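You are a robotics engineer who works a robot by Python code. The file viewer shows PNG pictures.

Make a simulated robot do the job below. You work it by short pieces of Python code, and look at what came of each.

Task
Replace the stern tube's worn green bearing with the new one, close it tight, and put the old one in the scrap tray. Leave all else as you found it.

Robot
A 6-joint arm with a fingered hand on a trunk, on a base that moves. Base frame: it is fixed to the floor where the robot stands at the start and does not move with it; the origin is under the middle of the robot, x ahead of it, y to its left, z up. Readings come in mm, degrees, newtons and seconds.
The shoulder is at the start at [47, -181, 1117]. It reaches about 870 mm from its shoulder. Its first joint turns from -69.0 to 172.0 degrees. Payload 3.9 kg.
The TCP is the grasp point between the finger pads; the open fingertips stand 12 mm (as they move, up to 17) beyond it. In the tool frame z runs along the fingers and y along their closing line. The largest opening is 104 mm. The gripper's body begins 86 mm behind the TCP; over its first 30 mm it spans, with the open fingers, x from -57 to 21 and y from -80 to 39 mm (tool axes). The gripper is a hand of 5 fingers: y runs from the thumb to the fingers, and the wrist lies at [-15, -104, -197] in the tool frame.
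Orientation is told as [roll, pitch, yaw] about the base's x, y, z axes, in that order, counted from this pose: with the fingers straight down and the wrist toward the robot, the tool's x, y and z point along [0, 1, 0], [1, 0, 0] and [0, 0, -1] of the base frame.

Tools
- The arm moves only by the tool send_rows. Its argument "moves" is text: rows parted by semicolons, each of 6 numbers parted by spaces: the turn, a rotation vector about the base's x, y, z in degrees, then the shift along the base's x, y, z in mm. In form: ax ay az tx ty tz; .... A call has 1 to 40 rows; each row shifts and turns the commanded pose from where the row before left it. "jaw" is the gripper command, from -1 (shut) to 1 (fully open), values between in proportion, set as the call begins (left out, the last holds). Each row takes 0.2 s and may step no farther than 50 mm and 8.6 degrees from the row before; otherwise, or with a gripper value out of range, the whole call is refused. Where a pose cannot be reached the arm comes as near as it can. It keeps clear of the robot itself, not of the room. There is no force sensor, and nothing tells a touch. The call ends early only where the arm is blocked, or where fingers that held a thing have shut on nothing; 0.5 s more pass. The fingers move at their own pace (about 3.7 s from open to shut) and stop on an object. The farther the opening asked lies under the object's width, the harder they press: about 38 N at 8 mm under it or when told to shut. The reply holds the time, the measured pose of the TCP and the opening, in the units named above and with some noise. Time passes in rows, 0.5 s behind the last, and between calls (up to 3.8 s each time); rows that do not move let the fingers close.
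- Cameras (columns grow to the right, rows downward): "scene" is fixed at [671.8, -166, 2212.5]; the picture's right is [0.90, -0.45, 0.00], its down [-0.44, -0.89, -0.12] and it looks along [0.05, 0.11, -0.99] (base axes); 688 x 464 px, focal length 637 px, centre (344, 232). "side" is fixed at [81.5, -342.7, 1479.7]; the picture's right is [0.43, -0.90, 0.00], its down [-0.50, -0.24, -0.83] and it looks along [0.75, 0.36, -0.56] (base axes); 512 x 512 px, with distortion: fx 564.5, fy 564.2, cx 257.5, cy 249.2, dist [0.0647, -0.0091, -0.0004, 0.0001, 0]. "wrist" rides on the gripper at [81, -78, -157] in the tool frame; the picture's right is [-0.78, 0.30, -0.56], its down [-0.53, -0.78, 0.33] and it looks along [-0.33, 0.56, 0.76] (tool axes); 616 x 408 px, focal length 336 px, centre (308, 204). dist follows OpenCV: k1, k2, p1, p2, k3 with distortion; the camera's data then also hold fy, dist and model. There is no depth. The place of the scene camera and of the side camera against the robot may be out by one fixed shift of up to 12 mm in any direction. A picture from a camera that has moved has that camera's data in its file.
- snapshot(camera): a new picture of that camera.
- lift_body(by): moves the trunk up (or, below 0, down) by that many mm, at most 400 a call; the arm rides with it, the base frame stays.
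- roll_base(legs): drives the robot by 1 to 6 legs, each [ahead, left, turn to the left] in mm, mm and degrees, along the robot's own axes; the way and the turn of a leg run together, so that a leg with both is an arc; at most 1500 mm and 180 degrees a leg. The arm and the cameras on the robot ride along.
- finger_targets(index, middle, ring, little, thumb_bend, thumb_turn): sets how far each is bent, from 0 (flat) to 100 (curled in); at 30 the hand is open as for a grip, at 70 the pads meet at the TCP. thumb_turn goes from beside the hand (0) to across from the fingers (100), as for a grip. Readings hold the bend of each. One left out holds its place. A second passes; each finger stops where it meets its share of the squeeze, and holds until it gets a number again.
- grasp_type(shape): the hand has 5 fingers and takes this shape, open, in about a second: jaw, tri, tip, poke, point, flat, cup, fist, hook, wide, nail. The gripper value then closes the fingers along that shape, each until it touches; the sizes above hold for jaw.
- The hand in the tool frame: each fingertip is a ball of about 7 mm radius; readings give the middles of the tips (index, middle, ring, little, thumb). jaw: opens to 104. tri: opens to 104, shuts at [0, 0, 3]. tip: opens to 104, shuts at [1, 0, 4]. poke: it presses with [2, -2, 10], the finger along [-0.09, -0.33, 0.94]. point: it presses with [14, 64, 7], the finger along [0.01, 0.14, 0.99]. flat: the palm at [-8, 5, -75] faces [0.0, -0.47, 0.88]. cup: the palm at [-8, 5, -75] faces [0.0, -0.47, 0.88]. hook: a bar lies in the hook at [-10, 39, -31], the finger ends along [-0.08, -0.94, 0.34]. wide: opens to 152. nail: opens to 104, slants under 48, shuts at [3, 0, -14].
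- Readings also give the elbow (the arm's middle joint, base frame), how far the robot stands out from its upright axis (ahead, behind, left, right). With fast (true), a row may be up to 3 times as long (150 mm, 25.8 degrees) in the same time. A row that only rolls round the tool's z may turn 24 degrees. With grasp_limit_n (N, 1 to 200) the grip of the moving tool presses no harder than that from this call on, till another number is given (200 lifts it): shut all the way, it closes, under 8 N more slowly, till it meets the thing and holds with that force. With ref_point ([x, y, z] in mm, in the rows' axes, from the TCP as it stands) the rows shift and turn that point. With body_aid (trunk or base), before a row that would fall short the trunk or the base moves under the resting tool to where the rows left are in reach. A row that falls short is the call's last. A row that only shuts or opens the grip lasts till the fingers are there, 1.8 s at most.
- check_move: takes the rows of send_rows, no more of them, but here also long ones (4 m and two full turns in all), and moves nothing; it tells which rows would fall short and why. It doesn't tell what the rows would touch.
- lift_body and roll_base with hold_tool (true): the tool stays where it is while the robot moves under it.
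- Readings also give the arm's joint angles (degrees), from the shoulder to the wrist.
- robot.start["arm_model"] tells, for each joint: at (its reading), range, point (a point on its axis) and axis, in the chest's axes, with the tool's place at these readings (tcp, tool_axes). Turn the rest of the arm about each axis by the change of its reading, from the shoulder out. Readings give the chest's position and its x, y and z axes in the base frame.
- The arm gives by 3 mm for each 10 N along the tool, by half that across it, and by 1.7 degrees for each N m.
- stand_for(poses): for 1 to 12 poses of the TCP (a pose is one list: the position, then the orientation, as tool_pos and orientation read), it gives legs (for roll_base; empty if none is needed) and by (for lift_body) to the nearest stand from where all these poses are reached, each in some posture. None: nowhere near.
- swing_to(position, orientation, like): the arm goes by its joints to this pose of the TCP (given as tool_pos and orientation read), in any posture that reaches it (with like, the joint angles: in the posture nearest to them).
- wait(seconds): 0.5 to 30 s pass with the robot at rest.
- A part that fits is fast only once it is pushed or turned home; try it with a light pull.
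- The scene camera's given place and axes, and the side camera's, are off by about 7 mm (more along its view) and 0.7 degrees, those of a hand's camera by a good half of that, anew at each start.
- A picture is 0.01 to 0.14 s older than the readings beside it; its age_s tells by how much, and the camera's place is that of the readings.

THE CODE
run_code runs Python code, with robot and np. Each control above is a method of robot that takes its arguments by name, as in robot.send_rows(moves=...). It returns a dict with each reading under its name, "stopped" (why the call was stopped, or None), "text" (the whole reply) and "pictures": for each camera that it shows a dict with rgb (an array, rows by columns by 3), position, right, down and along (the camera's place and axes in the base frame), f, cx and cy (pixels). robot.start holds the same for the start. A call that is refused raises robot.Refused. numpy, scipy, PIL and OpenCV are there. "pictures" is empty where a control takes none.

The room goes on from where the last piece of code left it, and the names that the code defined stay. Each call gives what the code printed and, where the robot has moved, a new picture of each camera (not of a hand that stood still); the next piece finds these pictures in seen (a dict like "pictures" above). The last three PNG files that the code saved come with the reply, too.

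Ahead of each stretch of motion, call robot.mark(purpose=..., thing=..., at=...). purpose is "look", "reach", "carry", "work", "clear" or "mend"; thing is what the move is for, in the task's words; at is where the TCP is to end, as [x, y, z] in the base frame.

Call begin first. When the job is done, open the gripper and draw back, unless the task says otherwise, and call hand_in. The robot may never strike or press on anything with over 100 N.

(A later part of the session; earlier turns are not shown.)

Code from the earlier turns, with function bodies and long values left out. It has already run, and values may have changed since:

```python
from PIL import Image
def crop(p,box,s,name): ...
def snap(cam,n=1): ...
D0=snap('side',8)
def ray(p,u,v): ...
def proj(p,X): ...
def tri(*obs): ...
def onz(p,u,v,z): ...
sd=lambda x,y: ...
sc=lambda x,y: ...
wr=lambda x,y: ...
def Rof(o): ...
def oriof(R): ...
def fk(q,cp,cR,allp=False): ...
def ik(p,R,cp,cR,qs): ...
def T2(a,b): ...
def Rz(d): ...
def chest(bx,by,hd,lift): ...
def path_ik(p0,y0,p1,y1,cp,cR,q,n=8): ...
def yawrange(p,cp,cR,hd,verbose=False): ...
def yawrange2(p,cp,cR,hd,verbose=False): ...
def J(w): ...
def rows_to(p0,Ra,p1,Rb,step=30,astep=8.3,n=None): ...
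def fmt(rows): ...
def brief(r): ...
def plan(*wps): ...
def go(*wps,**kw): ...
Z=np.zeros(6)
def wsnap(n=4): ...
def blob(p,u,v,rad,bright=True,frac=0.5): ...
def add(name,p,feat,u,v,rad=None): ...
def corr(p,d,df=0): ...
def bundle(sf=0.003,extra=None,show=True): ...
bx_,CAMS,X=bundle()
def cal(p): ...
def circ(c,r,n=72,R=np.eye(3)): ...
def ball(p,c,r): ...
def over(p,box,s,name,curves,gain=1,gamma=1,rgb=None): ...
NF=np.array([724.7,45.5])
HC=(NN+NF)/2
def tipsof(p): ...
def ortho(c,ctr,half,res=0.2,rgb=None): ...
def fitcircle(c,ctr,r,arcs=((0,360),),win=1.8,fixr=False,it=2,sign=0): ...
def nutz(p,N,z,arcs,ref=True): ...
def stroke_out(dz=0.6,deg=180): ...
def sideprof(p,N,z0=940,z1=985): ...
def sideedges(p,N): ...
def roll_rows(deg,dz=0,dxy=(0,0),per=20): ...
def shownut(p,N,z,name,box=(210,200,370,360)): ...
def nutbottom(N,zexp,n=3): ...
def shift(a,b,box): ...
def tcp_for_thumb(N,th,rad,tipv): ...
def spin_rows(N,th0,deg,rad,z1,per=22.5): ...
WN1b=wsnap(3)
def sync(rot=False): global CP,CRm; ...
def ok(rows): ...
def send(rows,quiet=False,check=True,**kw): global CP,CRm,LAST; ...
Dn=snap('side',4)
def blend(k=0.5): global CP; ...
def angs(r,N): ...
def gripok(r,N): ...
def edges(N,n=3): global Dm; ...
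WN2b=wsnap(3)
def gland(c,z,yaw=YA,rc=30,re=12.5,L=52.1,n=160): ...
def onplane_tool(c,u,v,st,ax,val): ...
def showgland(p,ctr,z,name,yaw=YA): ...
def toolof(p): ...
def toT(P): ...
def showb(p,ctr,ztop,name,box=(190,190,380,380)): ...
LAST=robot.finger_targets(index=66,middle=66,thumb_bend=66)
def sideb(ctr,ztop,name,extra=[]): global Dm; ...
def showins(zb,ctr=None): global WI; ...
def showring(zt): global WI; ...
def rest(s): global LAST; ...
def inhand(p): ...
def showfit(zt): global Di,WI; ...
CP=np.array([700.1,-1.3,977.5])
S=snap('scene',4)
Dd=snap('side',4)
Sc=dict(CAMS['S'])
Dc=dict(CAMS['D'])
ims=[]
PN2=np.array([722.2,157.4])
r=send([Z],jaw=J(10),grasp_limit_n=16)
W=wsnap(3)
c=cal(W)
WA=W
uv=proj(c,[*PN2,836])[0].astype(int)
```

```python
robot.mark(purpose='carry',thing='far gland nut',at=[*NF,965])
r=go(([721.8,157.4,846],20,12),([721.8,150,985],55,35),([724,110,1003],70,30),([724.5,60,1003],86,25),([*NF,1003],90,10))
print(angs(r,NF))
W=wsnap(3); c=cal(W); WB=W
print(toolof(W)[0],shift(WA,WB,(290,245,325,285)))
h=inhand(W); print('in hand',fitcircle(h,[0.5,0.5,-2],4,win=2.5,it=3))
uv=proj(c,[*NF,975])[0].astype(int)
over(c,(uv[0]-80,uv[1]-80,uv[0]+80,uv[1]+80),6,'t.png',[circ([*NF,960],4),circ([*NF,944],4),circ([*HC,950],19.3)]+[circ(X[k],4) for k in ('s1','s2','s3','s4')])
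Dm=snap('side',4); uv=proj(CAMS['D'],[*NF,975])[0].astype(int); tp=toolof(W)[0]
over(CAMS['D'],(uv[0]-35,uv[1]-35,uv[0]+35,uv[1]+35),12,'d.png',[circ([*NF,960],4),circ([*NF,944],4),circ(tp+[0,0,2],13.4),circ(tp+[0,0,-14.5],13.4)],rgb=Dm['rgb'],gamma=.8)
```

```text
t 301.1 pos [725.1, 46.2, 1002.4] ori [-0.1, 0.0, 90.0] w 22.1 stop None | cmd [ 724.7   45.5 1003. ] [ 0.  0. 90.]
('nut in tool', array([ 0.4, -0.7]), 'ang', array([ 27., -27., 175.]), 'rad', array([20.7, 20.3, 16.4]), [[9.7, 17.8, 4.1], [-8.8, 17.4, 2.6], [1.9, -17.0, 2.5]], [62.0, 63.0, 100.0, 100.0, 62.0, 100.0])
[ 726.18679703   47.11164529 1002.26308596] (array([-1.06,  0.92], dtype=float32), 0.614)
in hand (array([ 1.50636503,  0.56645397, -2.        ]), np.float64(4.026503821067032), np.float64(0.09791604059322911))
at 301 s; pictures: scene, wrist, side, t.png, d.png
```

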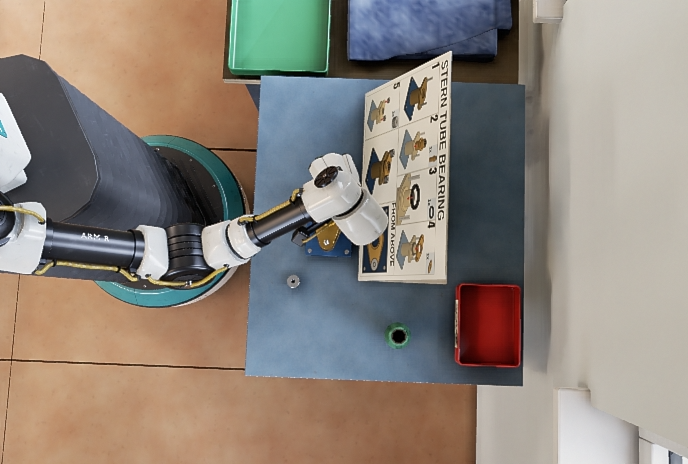

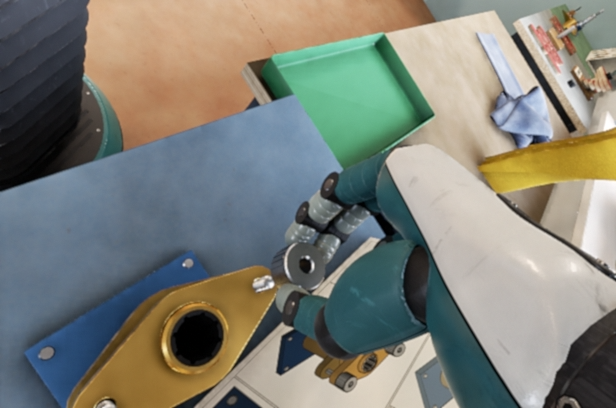

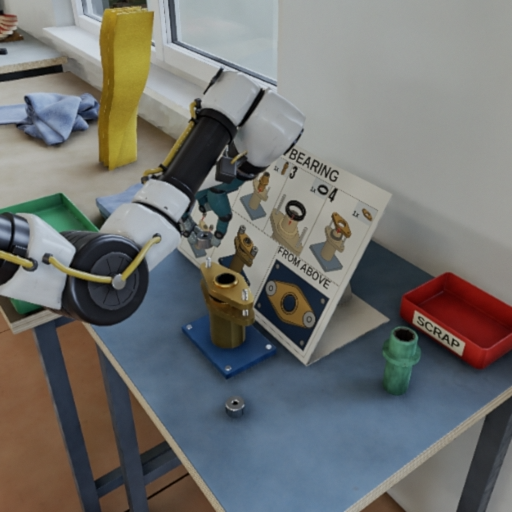

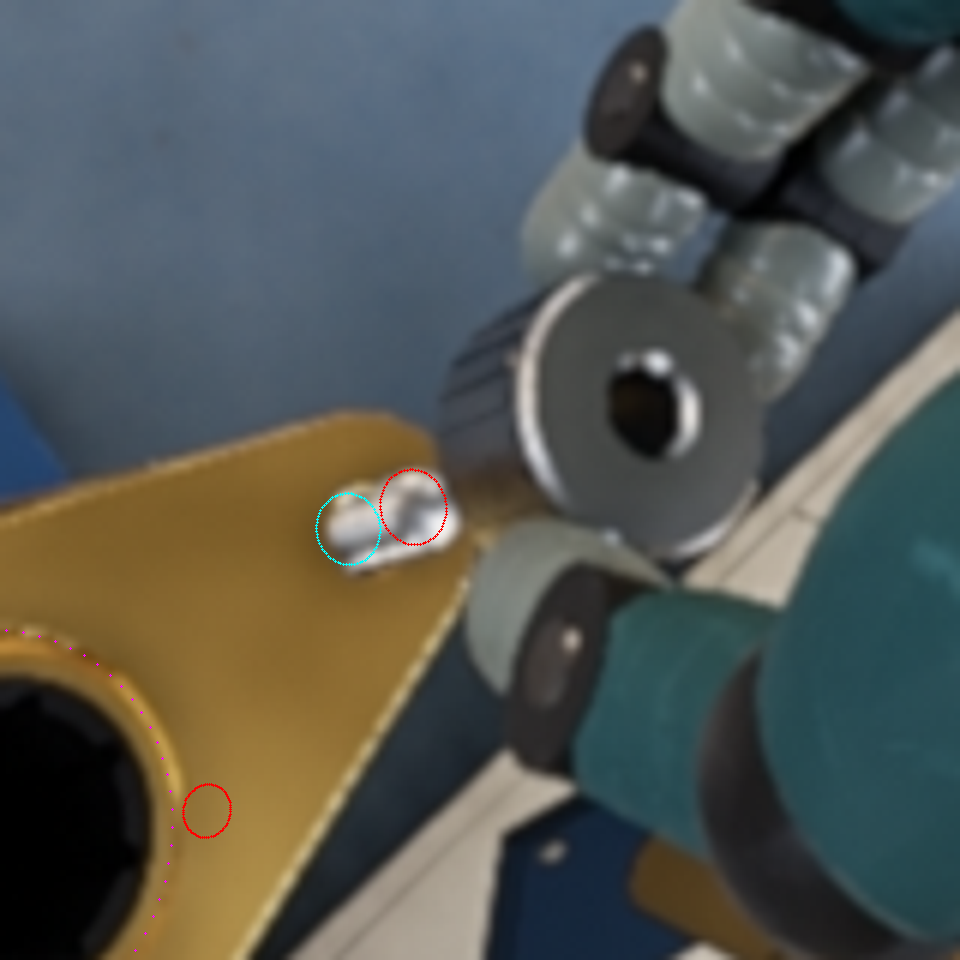

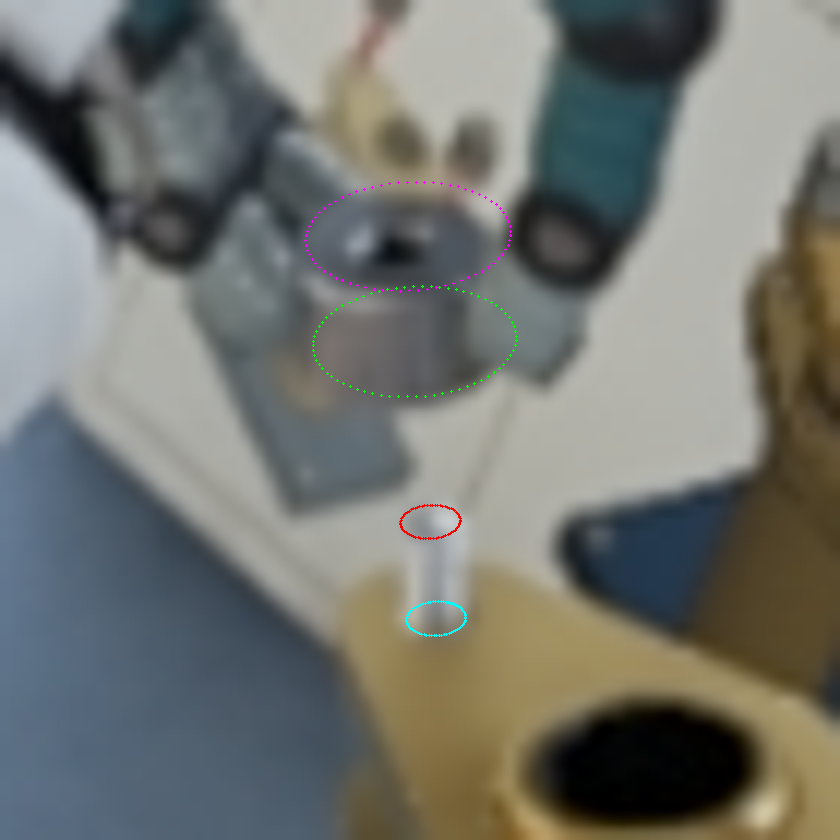

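```python
def cyl(ctr,ax,L=17,r=13.4,ch=1.0):
    ax=np.array(ax,float); ax/=np.linalg.norm(ax); a=np.cross(ax,[1,0,0]); a/=np.linalg.norm(a); R=np.array([a,np.cross(ax,a),ax]).T
    ctr=np.array(ctr,float)
    return [circ(ctr+ax*(L/2-ch),r,60,R),circ(ctr-ax*(L/2-ch),r,60,R),circ(ctr+ax*L/2,5,30,R)]
def both(W,Dm,ct,tilt,name,N,doff=(0,0,0)):
    tp,R=toolof(W); c=cal(W)
    ax=R@np.array([np.tan(np.radians(tilt[0])),np.tan(np.radians(tilt[1])),-1]); C=tp+R@np.array(ct)
    st=[circ([*N,960],4,30),circ([*N,944],4,30)]
    uv=proj(c,C-[0,0,12])[0].astype(int)
    over(c,(uv[0]-45,uv[1]-40,uv[0]+45,uv[1]+40),9,'t.png',cyl(C,ax)+st,gamma=.7); A=np.array(Image.open('t.png'))
    uv=proj(CAMS['D'],C-[0,0,12])[0].astype(int)
    over(CAMS['D'],(uv[0]-20,uv[1]-20,uv[0]+20,uv[1]+25),16,'t.png',cyl(C+doff,ax)+st,rgb=Dm['rgb'],gamma=.8); B=np.array(Image.open('t.png'))
    Image.fromarray(np.hstack([A,B])).save(name); ax/=np.linalg.norm(ax)
    return C-ax*8.5
print(both(W,Dm,(1.0,0,6.8),(0,5),'t.png',NF))
uv=proj(c,[*NF,975])[0].astype(int)
print(onz(c,uv[0]-80+421/6,uv[1]-80+513/6,960), fitcircle(c,[*HC,950],19.3,win=2.5,it=3), fitcircle(c,[*HC,950],15,win=2.5,it=3))
```

```text
[725.24717849  46.40583267 986.99053656]
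[725.73897127  45.31046641 960.        ] (array([699.03883657,   0.1576665 , 950.        ]), np.float64(17.57297089382032), np.float64(0.5326695789697613)) (array([701.66655184,   0.38321927, 950.        ]), np.float64(15.22364805004517), np.float64(0.003921173725745852))
at 301 s; pictures: t.png
```

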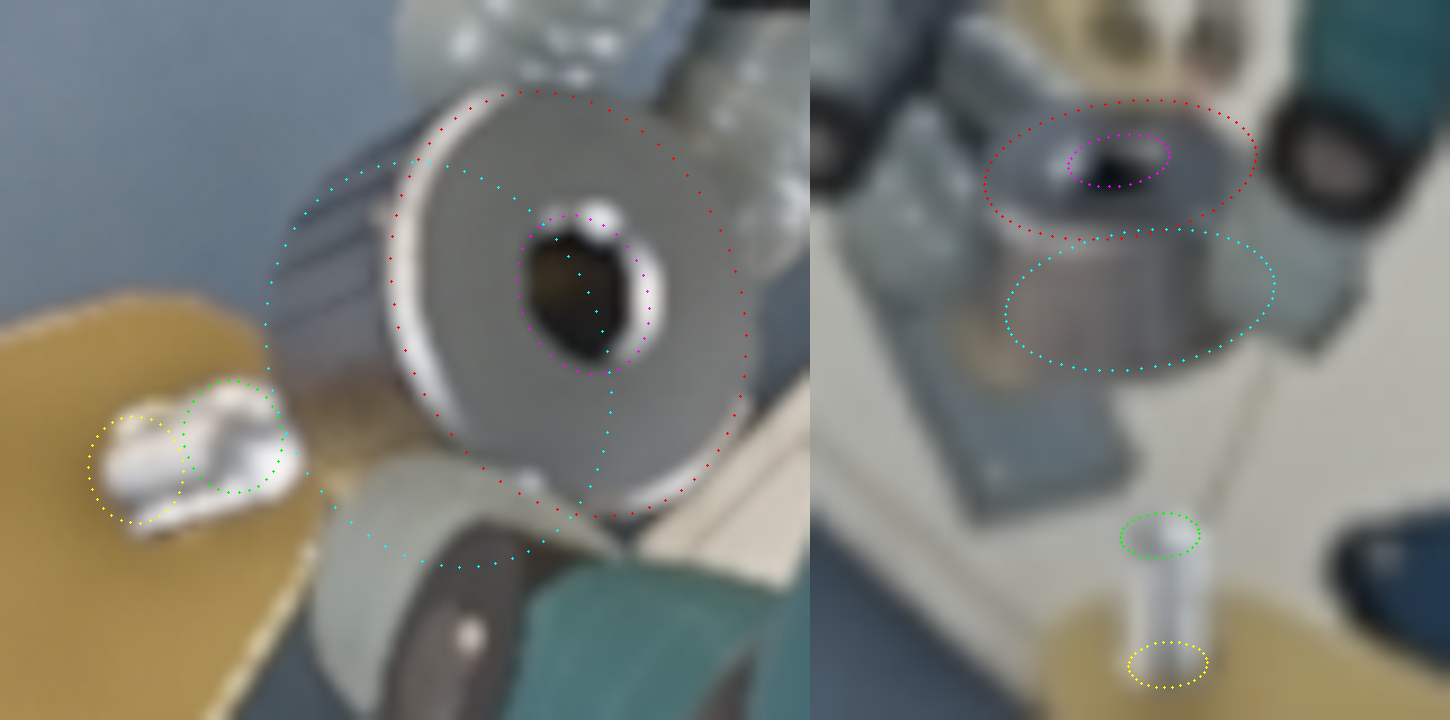

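```python
P=CP[:2]+np.array([0.4,-1.4])
r=go(([*P,984],90,10),([*P,980],90,4))
W=wsnap(3); Dm=snap('side',4); print(toolof(W)[0])
print(both(W,Dm,(0.8,0.4,6.8),(0,2),'t.png',NF))
def neck(W,name=None):
    c=cal(W); f=fitcircle(c,[*HC,950],14.8,win=2.5,it=3,sign=1)
    if name:
        uv=proj(c,[*HC,950])[0].astype(int); over(c,(uv[0]-50,uv[1]-50,uv[0]+50,uv[1]+50),6,name,[circ(f[0],f[1])])
    return f
print(neck(WB),neck(W,'n.png'))
```

```text
t 302.6 pos [725.7, 45.9, 978.7] ori [-0.1, 0.0, 89.9] w 22.1 stop None | cmd [725.1  44.1 980. ] [ 0.  0. 90.]
[726.57642009  45.13819315 979.94814795]
[725.81158395  45.26519666 964.65138852]
(array([701.66706054,   0.38416331, 950.        ]), np.float64(15.225759874439746), np.float64(0.005716774567900096)) (array([701.33556724,  -0.44387749, 950.        ]), np.float64(16.309937129629738), np.float64(0.3711644433732104))
at 303 s; pictures: scene, wrist, side, t.png, n.png
```

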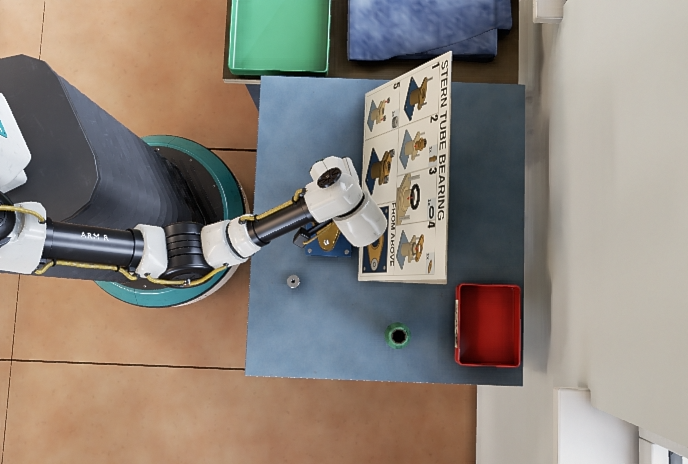

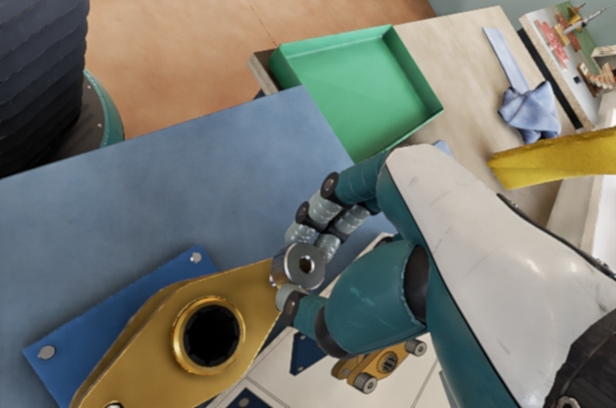

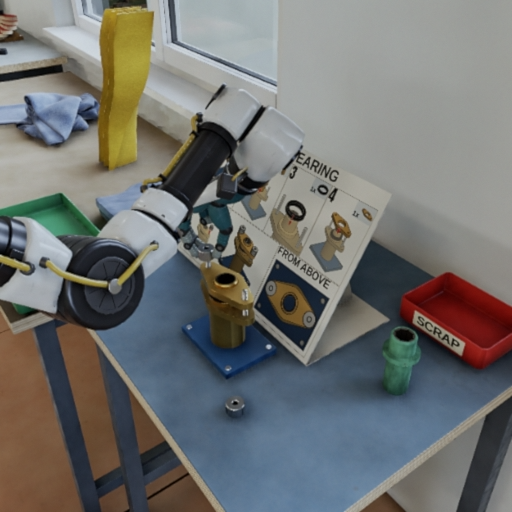

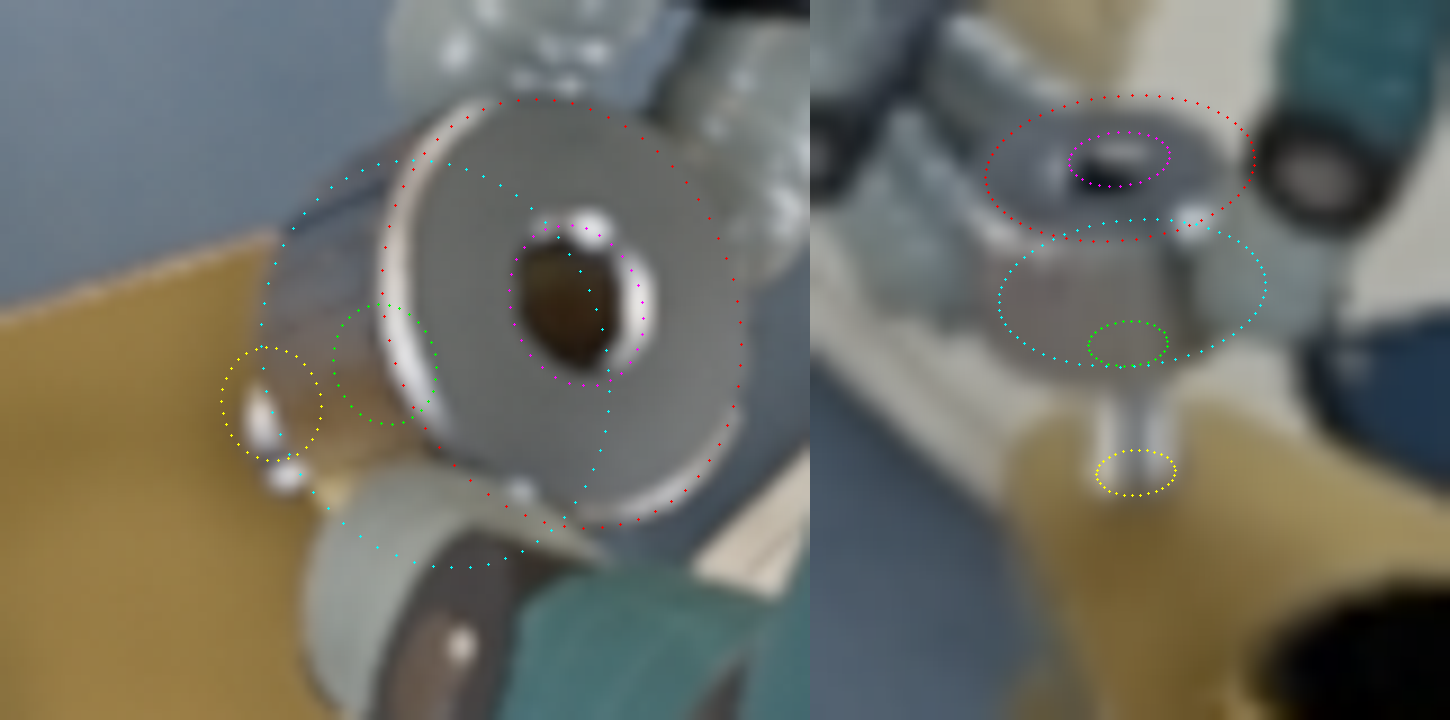

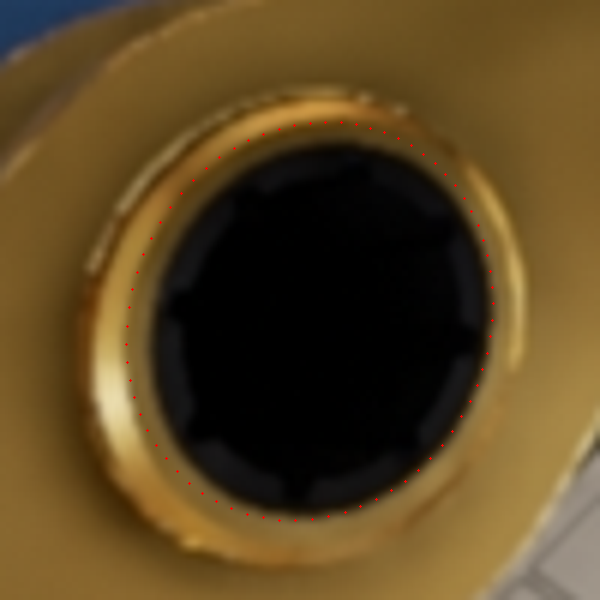

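```python
WC=W
P=CP[:2]+np.array([0.4,-0.7])
r=go(([*P,978.5],90,1),([*P,971],90,1.5))
print(angs(r,NF))
W=wsnap(3); Dm=snap('side',4); print(toolof(W)[0],shift(WC,W,(294,250,320,280)))
print(both(W,Dm,(0.8,0.4,6.8),(0,2),'t.png',NF))
```

```text
t 304.2 pos [726.9, 44.4, 971.6] ori [-0.1, 0.1, 89.9] w 22.1 stop None | cmd [725.5  43.4 971. ] [ 0.  0. 90.]
('nut in tool', array([2.2, 1.1]), 'ang', array([  24.,  -34., -179.]), 'rad', array([18.3, 19.7, 18.1]), [[9.7, 17.8, 4.1], [-8.8, 17.4, 2.6], [1.9, -17.0, 2.5]], [62.0, 63.0, 100.0, 100.0, 62.0, 100.0])
[729.65884652  44.94958758 969.59641053] (array([0.03, 0.04], dtype=float32), 0.981)
[728.87390047  45.04466442 954.30075345]
at 304 s; pictures: scene, wrist, side, t.png
```

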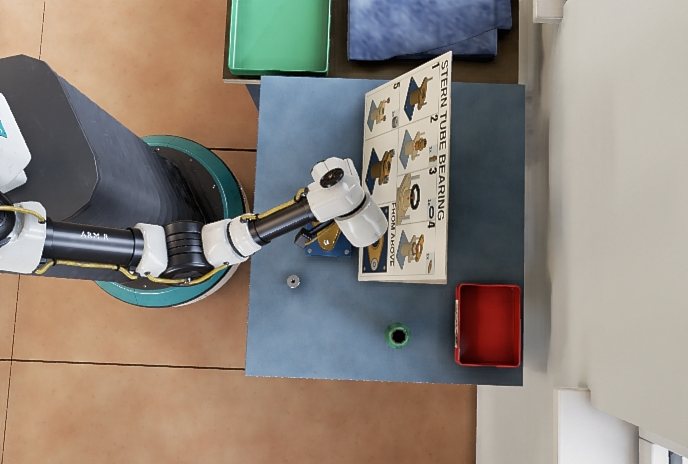

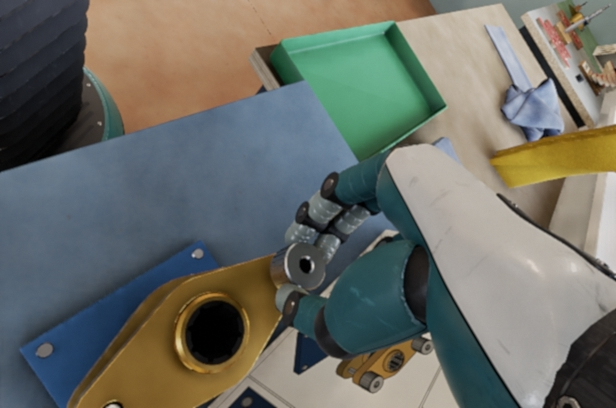

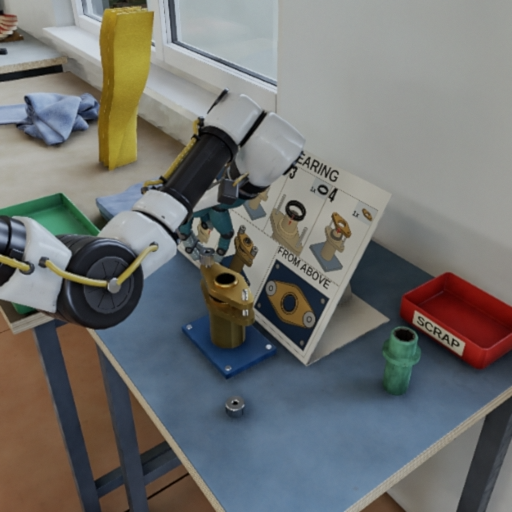

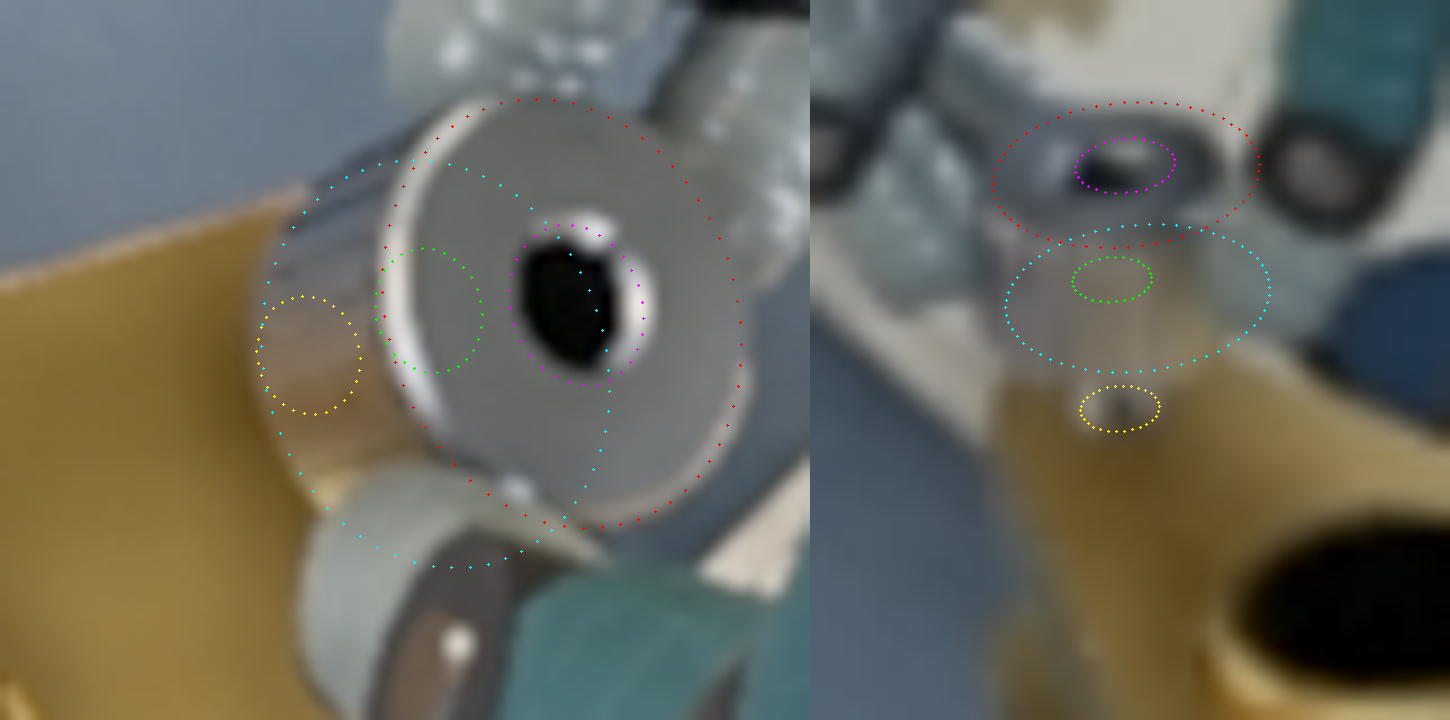

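```python
r=go(([CP[0]-0.4,CP[1]+0.3,963.5],90,1.9))
print(angs(r,NF)); print(edges(NF))
W=wsnap(2); print(shift(WC,W,(294,250,320,280)))
if r['tool_pos'][2]<967.5:
    robot.mark(purpose='work',thing='far gland nut',at=[*NF,960])
    r=send(roll_rows(-180,-0.6,NF-CP[:2],per=18))
    print(angs(r,NF)); print(edges(NF))
W=wsnap(3); Dm=snap('side',4)
print(both(W,Dm,(0.8,0.4,6.8),(0,0),'t.png',NF))
```

```text
t 305.3 pos [727.0, 43.7, 964.6] ori [-0.3, 0.1, 89.8] w 21.8 stop None | cmd [725.1  43.7 963.5] [ 0.  0. 90.]
('nut in tool', array([2.3, 1.8]), 'ang', array([  24.,  -39., -179.]), 'rad', array([16.6, 17.7, 18.8]), [[9.1, 16.9, 4.4], [-8.8, 15.6, 2.6], [1.9, -17.0, 2.5]], [62.0, 64.0, 100.0, 100.0, 62.0, 100.0])
[(950.2, 22), (965.5, 8), (977.3, 13), (984.2, 24)]
(array([0.7 , 0.69], dtype=float32), 0.939)
t 308.1 pos [724.6, 47.1, 965.0] ori [0.2, -0.1, -90.2] w 21.3 stop None | cmd [724.7  45.5 962.9] [  0.   0. -90.]
('nut in tool', array([0.1, 1.6]), 'ang', array([ 30., -33., 174.]), 'rad', array([17.7, 19. , 18.7]), [[9.1, 16.9, 4.4], [-10.2, 17.6, 2.3], [1.9, -17.0, 2.5]], [62.0, 63.0, 100.0, 100.0, 62.0, 100.0])
[(950.0, 15), (966.5, 19), (983.9, 6)]
[725.08263332  45.41325235 948.34947442]
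at 308 s; pictures: scene, wrist, side, t.png
```

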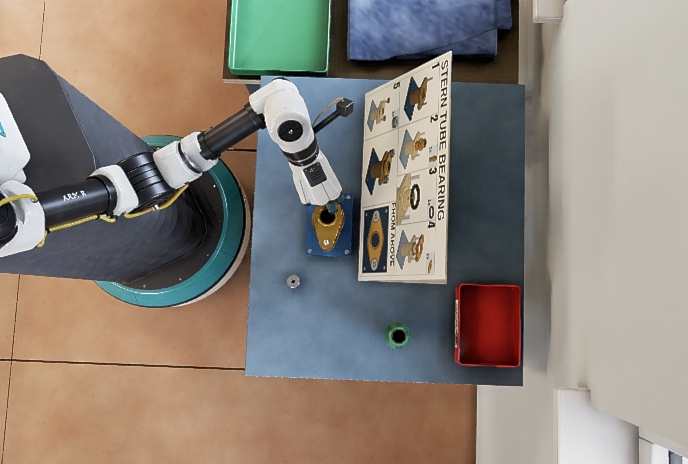

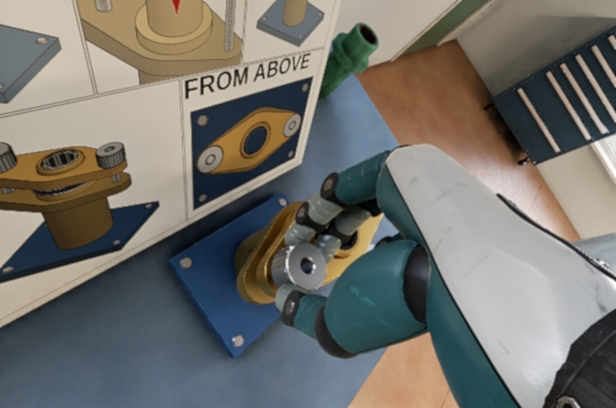

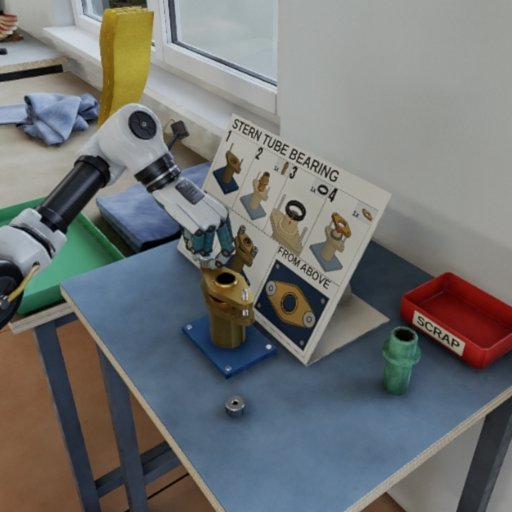

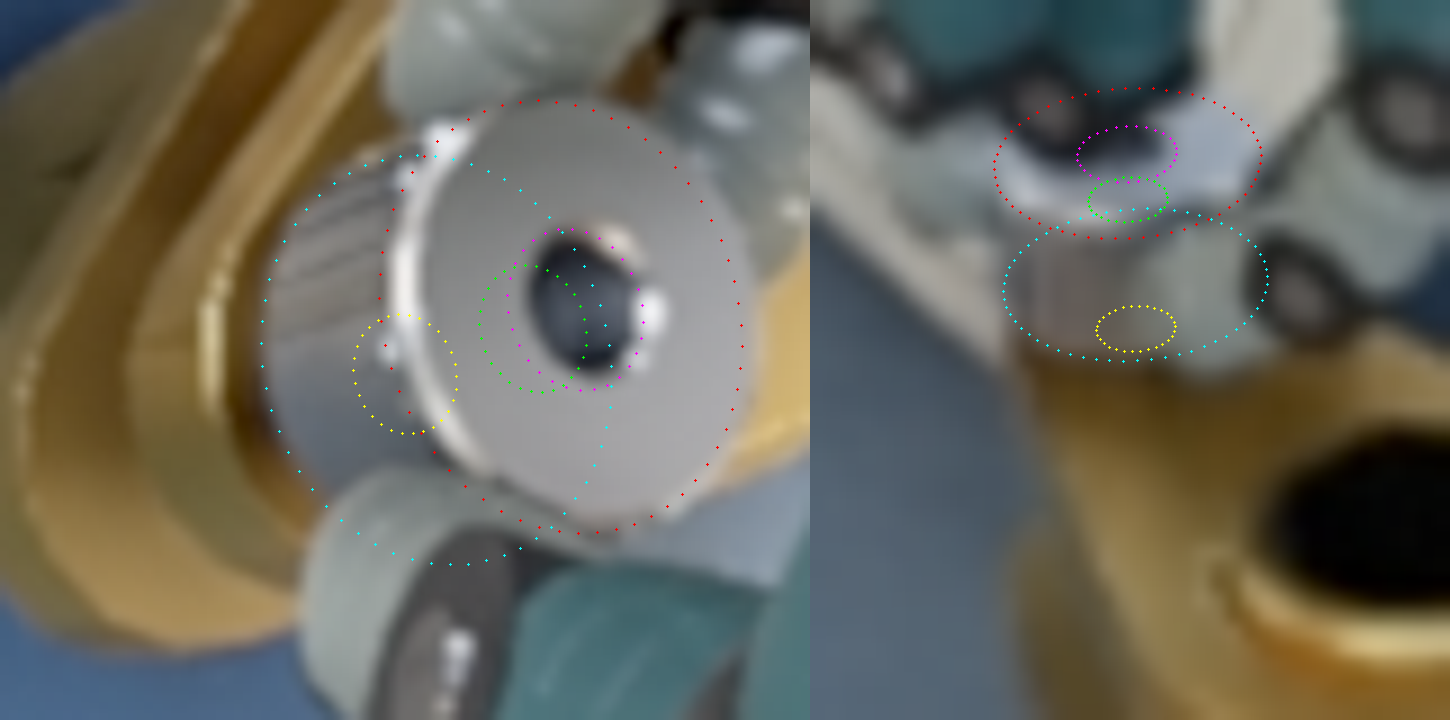

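```python
LOGF=[]
def back(N,zg,deg=180):
    r=send([Z]+roll_rows(deg,zg-CP[2],N-CP[:2],per=21),jaw=J(38),quiet=True)
    e=edges(N,4); LOGF.append((Dm,wsnap(2))); print('open',r['t'],r['tool_pos'],r['orientation'],e)
    return r
def grip(N,lim=16):
    r=send([Z],jaw=J(10),grasp_limit_n=lim,quiet=True); print(' grip',r['grip_width'],angs(r,N)[:6]); return r
def stroke(N,deg=-180,dz=-0.9):
    r=send(roll_rows(deg,dz,N-CP[:2],per=18),quiet=True); print(' turned',r['tool_pos'],r['orientation'],r['grip_width'],angs(r,N)[:6]); return r
def blendxy(k=.5):
    CP[:2]+=k*(np.array(LAST['tool_pos'][:2])-CP[:2])
zt=966.8
for i in range(3):
    back(NF,zt-3.3); r=grip(NF)
    if not gripok(r,NF): break
    blend(0.4); r=stroke(NF); zt-=0.625
    if not gripok(r,NF): break
print(edges(NF))
```

```text
open 311.5 [726.2, 47.2, 963.2] [-0.2, -0.2, 89.8] [(949.8, 16), (965.5, 13), (976.6, 11), (983.2, 27)]
 grip 17.6 ('nut in tool', array([ 1.4, -1.5]), 'ang', array([  25.,  -31., -175.]), 'rad', array([18.4, 18.8, 17.3]))
 turned [724.7, 45.9, 962.2] [0.2, -0.2, -90.5] 18.2 ('nut in tool', array([0. , 0.4]), 'ang', array([  32.,  -38., -177.]), 'rad', array([17.4, 17.3, 19.1]))
open 319.2 [724.9, 45.8, 962.2] [-0.2, -0.1, 90.1] [(948.6, 19), (964.6, 10), (976.3, 10), (983.0, 28)]
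 grip 19.2 ('nut in tool', array([ 0.4, -0.5]), 'ang', array([  29.,  -29., -179.]), 'rad', array([16.8, 19.3, 18.3]))
 turned [723.7, 46.9, 962.3] [0.1, -0.1, -90.2] 18.0 ('nut in tool', array([1. , 1.4]), 'ang', array([  31.,  -36., -178.]), 'rad', array([14.9, 16.7, 20.2]))
open 327.0 [724.0, 47.8, 962.3] [-0.2, -0.3, 89.8] [(948.1, 19), (975.3, 17), (982.7, 21)]
 grip 21.2 ('nut in tool', array([-0.7, -0.1]), 'ang', array([ 31., -26., 178.]), 'rad', array([18.8, 18. , 18.4]))
 turned [724.9, 46.2, 961.7] [0.2, 0.0, -90.2] 19.9 ('nut in tool', array([-0.2,  0.7]), 'ang', array([ 25., -33., 175.]), 'rad', array([18. , 17.3, 18.9]))
[(947.0, 15), (965.2, 23), (980.0, 6)]
at 331 s; pictures: scene, wrist, side
```

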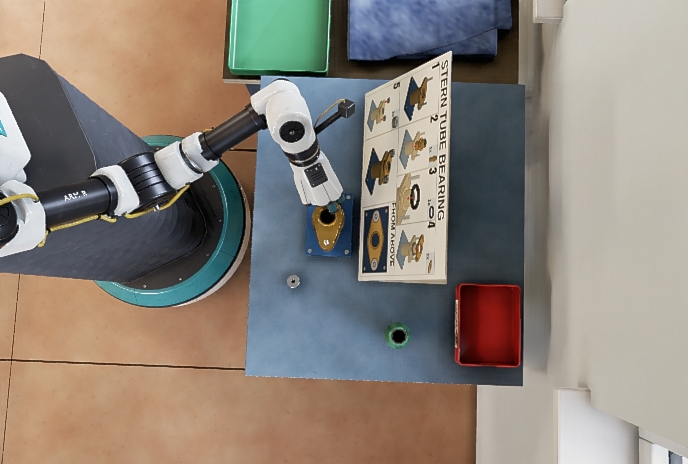

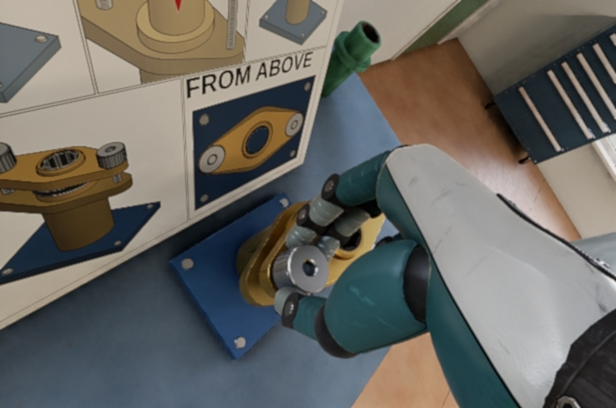

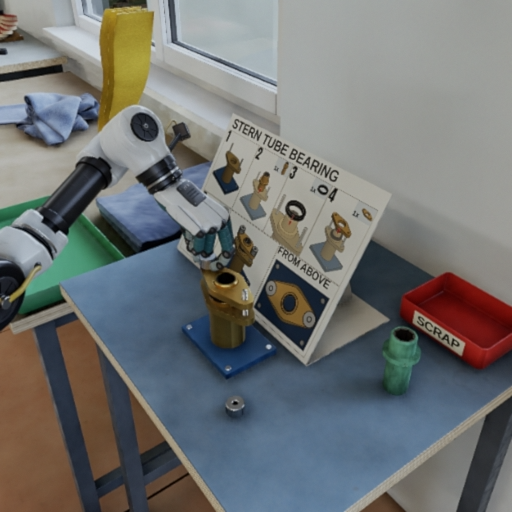

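```python
for i in range(2):
    back(NF,zt-3.0); r=grip(NF)
    if not gripok(r,NF): break
    blend(0.4); r=stroke(NF); zt-=0.625
    if not gripok(r,NF): break
print(edges(NF),zt)
back(NF,zt-3.0)
def strip(pics,N,name,z=953):
    uv=proj(CAMS['D'],[*N,z])[0].astype(int); out=[]
    for p in pics:
        over(CAMS['D'],(uv[0]-14,uv[1]-16,uv[0]+14,uv[1]+16),10,'t.png',[circ([*N,962.3],13.4,24),circ([*N,945],13.4,24)],rgb=p['rgb'],gamma=.8); out.append(np.array(Image.open('t.png')))
    while len(out)%4: out.append(out[0]*0)
    Image.fromarray(np.vstack([np.hstack(out[i:i+4]) for i in range(0,len(out),4)])).save(name)
strip([a for a,b in LOGF]+[Dn,D0],NF,'t.png')
print(sideedges(Dn,NF),sideedges(D0,NF))
```

```text
open 334.5 [724.7, 46.6, 961.6] [-0.3, -0.3, 90.0] [(947.3, 16), (974.5, 14), (981.4, 20)]
 grip 23.3 ('nut in tool', array([0.6, 0.3]), 'ang', array([  25.,  -28., -177.]), 'rad', array([18.3, 18.3, 17.5]))
 turned [725.7, 45.6, 960.9] [0.3, -0.1, -90.1] 21.7 ('nut in tool', array([-1. ,  0.1]), 'ang', array([ 31., -27., 178.]), 'rad', array([19.5, 19. , 17.3]))
open 341.9 [725.0, 46.2, 962.0] [0.0, -0.2, 90.0] [(946.7, 17), (962.1, 4), (974.0, 15), (981.2, 21)]
 grip 17.9 ('nut in tool', array([ 0.5, -0.7]), 'ang', array([  30.,  -33., -178.]), 'rad', array([17.4, 19. , 18.7]))
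 turned [723.8, 45.5, 959.5] [0.1, -0.1, -90.1] 18.5 ('nut in tool', array([ 0.9, -0. ]), 'ang', array([  23.,  -32., -179.]), 'rad', array([16.9, 18.3, 18.8]))
[(946.3, 12), (963.5, 18), (977.2, 5)] 963.675
open 349.6 [725.0, 45.9, 959.3] [0.0, -0.5, 90.3] [(946.4, 14), (973.6, 13), (980.6, 17)]
[(np.float64(945.3), 6), (np.float64(962.2), 16), (np.float64(974.0), 15)] [(np.float64(945.2), 6), (np.float64(961.8), 16), (np.float64(973.9), 11)]
at 350 s; pictures: scene, wrist, side, t.png
```

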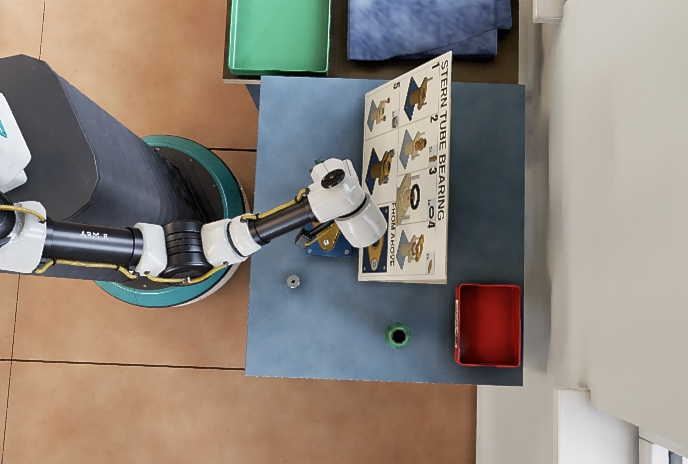

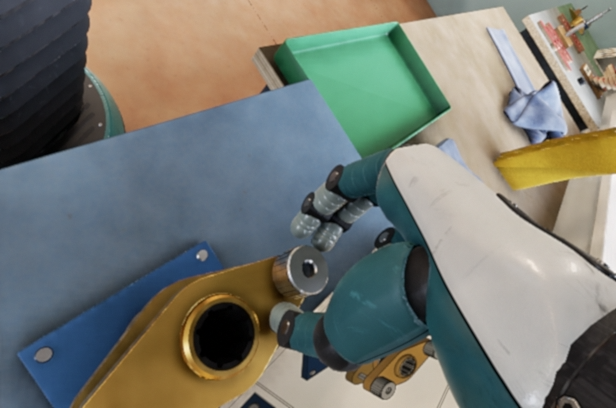

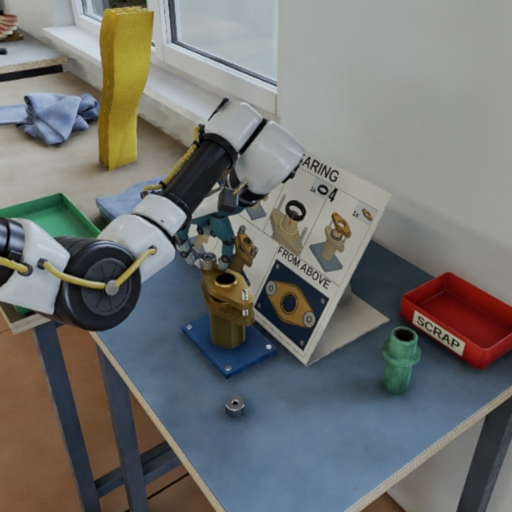

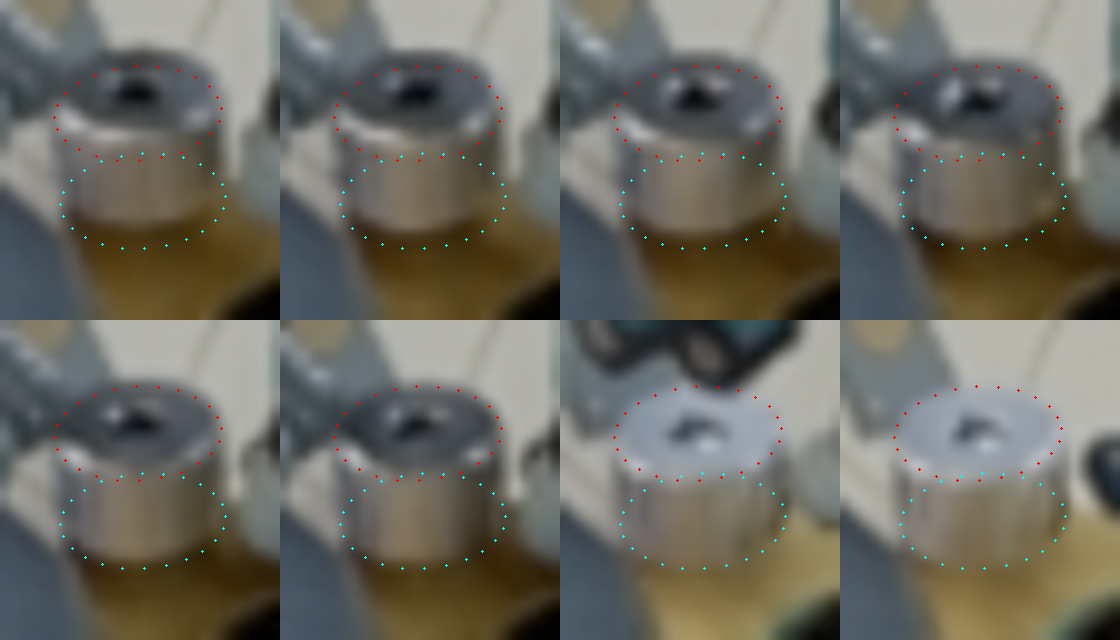

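```python
def twist(r):
    t=np.array(r['fingertips']); d=(t[0]+t[1])/2-t[4]; return round(float(np.degrees(np.arctan2(d[0],d[1]))),1)
def seg(N,deg,per=15,dz=None):
    n=int(np.ceil(abs(deg)/per)); dz=deg/360*1.25 if dz is None else dz
    r=send([np.array([0,0,deg,*(N-CP[:2]),dz])/n]*n,quiet=True)
    print('  seg',r['tool_pos'],r['orientation'],r['grip_width'],'tw',twist(r),[r['fingertips'][k] for k in (0,1,4)]); return r
hit=False
r=grip(NF); t0=twist(r); print(t0); blend(0.4)
for d in (-90,-90):
    r=seg(NF,d,18)
    if twist(r)-t0>8 or not gripok(r,NF): hit=True; break
if not hit:
    print(edges(NF)); zt-=.625
    back(NF,zt-3.0); r=grip(NF); t0=twist(r); print(t0); blend(0.4)
    for d in (-45,)*4:
        r=seg(NF,d)
        if twist(r)-t0>8 or not gripok(r,NF): hit=True; break
print(hit,edges(NF))
W=wsnap(3); crop(W,(240,200,380,340),6,'t.png')
```

```text
grip 20.9 ('nut in tool', array([0.6, 0.1]), 'ang', array([  27.,  -32., -178.]), 'rad', array([17.2, 18.4, 18.3]))
-0.5
  seg [725.3, 45.7, 960.7] [0.0, 0.0, 0.0] 20.8 tw -0.2 [[8.6, 16.0, 4.2], [-10.6, 15.8, 3.7], [-0.9, -18.1, 1.9]]
  seg [725.0, 46.5, 959.0] [-0.1, -0.2, -89.9] 20.9 tw -0.2 [[8.6, 16.0, 4.2], [-10.6, 15.8, 3.7], [-0.9, -18.1, 1.9]]
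[(945.5, 10), (963.0, 21), (978.1, 5)]
open 357.3 [724.5, 46.0, 959.3] [-0.2, -0.1, 90.3] [(945.7, 11), (961.1, 8), (972.9, 10), (979.7, 18)]
 grip 19.9 ('nut in tool', array([ 1.1, -0.6]), 'ang', array([  28.,  -30., -178.]), 'rad', array([18.4, 19.8, 18.3]))
-0.1
  seg [725.8, 46.2, 958.5] [0.1, -0.3, 45.2] 19.5 tw -0.1 [[9.8, 15.6, 3.4], [-8.9, 16.5, 2.6], [0.5, -18.9, 2.2]]
  seg [726.0, 46.4, 958.2] [0.1, 0.1, -0.2] 19.7 tw -0.1 [[9.8, 15.6, 3.4], [-8.9, 16.5, 2.6], [0.5, -18.9, 2.2]]
  seg [726.0, 46.6, 958.0] [0.1, 0.1, -45.0] 19.7 tw -0.7 [[9.0, 16.0, 3.1], [-8.9, 16.5, 2.6], [0.5, -18.9, 2.2]]
  seg [726.7, 46.6, 958.5] [0.1, -0.1, -90.2] 19.1 tw 7.7 [[9.6, 14.1, 3.0], [-8.9, 16.5, 2.6], [-4.2, -18.3, 1.8]]
False [(945.2, 10), (962.6, 20), (977.2, 6)]
at 363 s; pictures: scene, wrist, side, t.png
```

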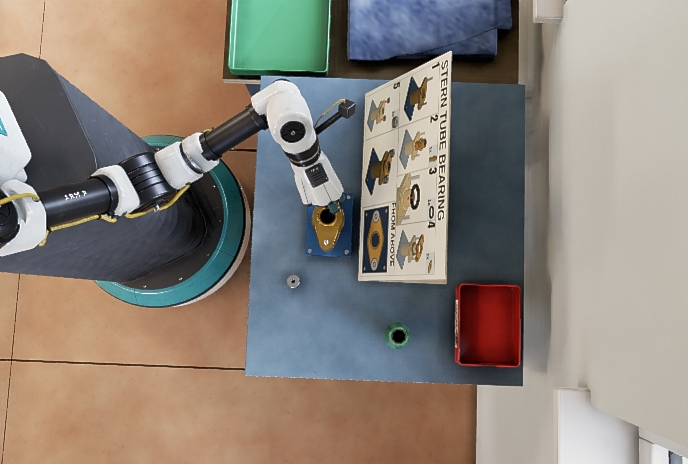

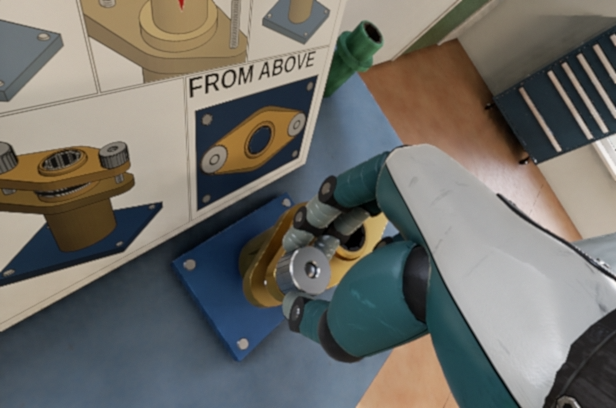

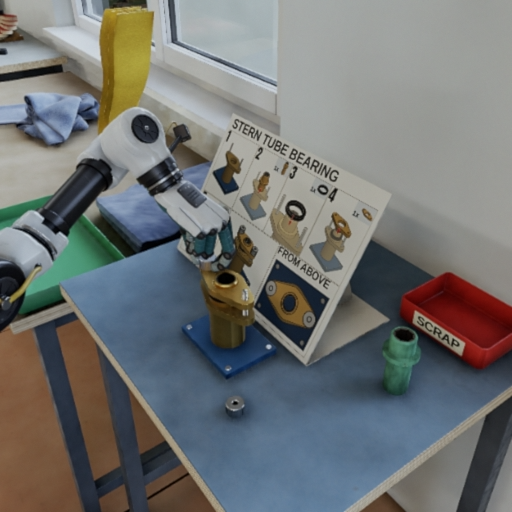

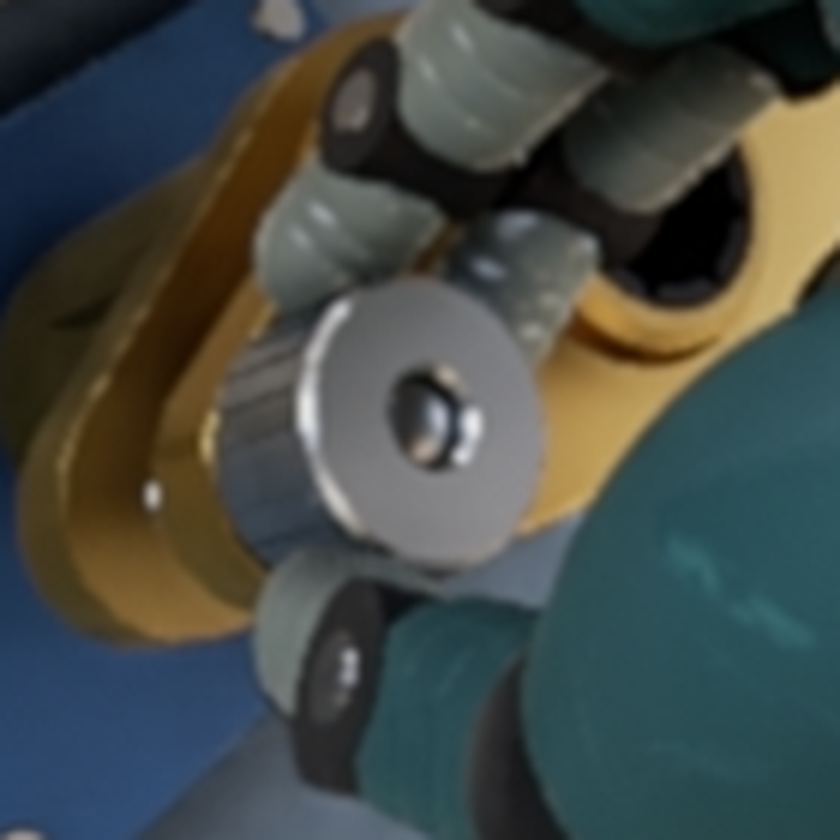

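```python
print(LAST['text'])
print(ok([np.array([0,0,-5,0,0,0])]*8))
WT=[W]
r=send([Z],jaw=J(8),grasp_limit_n=26); print(twist(r),angs(r,NF))
WT.append(wsnap(3))
for k in range(2):
    r=seg(NF,-10,5,dz=0); WT.append(wsnap(3))
    if twist(r)>16: break
def wstrip(Ws,name,box=(250,210,370,330),s=4):
    out=[np.array(Image.fromarray(w['rgb'].astype(np.uint8)).crop(box).resize(((box[2]-box[0])*s,(box[3]-box[1])*s),Image.LANCZOS)) for w in Ws]
    while len(out)%3: out.append(out[0]*0)
    Image.fromarray(np.vstack([np.hstack(out[i:i+3]) for i in range(0,len(out),3)])).save(name)
wstrip(WT,'t.png')
```

```text
t: 363.0
tool_pos: [726.7, 46.6, 958.5]
orientation: [0.1, -0.1, -90.2]
grip_width: 19.1
shape: tri
bend: [65.0, 63.0, 100.0, 100.0, 62.0, 100.0]
fingertips: [[9.6, 14.1, 3.0], [-8.9, 16.5, 2.6], [-25.2, -5.4, -65.2], [-37.8, -6.2, -70.5], [-4.2, -18.3, 1.8]]
joint angles: [28.0, -5.4, 0.0, 77.8, -43.3, -103.0, 81.5]
elbow: [416.7, 193.1, 1067.4]
joints allow a turn about the tool's z of: [20.0, -190.0]
trunk travel left (down, up): [-447.0, 11.0]
robot x, y, heading: [225.3, 341.6, 0.1]
stands out: [532.0, 302.0, 285.0, 352.0]
chest position: [200.0, 340.7, 1342.5]
chest axes: [[1.0, -0.0015, -0.0029], [0.0015, 1.0, 0.0014], [0.0029, -0.0014, 1.0]]
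(False, 'would fall short: row 7, 8 (row 7: joint 5 at its end (1 is at the shoulder); short by 2.0 mm and 4.0 degrees; no clear posture reaches the last pose from here; it does with the base 0.0 mm ahead and 100.0 to the left; it does with the tool turned by [1.0, -15.0, 0.0] degrees about the base axes; with body_aid the robot looks for a place from which the rows are in reach)')
t 363.7 pos [726.5, 46.5, 958.5] ori [0.1, 0.0, -90.2] w 17.7 stop None | cmd [724.7  45.5 958.7] [  0.   0. -90.]
3.7 ('nut in tool', array([-1.8,  1. ]), 'ang', array([  39.,  -25., -179.]), 'rad', array([16.8, 17. , 18.7]), [[8.8, 14.1, 2.8], [-8.9, 16.5, 2.6], [-2.2, -17.7, 2.0]], [65.0, 64.0, 100.0, 100.0, 62.0, 100.0])
  seg [724.8, 45.6, 957.4] [-0.2, -0.1, -100.0] 16.9 tw 5.8 [[9.9, 13.8, 2.8], [-7.7, 15.7, 3.1], [-2.2, -17.7, 2.0]]
  seg [725.2, 45.7, 957.4] [0.0, -0.3, -109.4] 16.1 tw 6.1 [[10.5, 12.9, 4.6], [-8.0, 16.4, 4.3], [-2.2, -17.7, 2.0]]
at 365 s; pictures: scene, wrist, side, t.png
```

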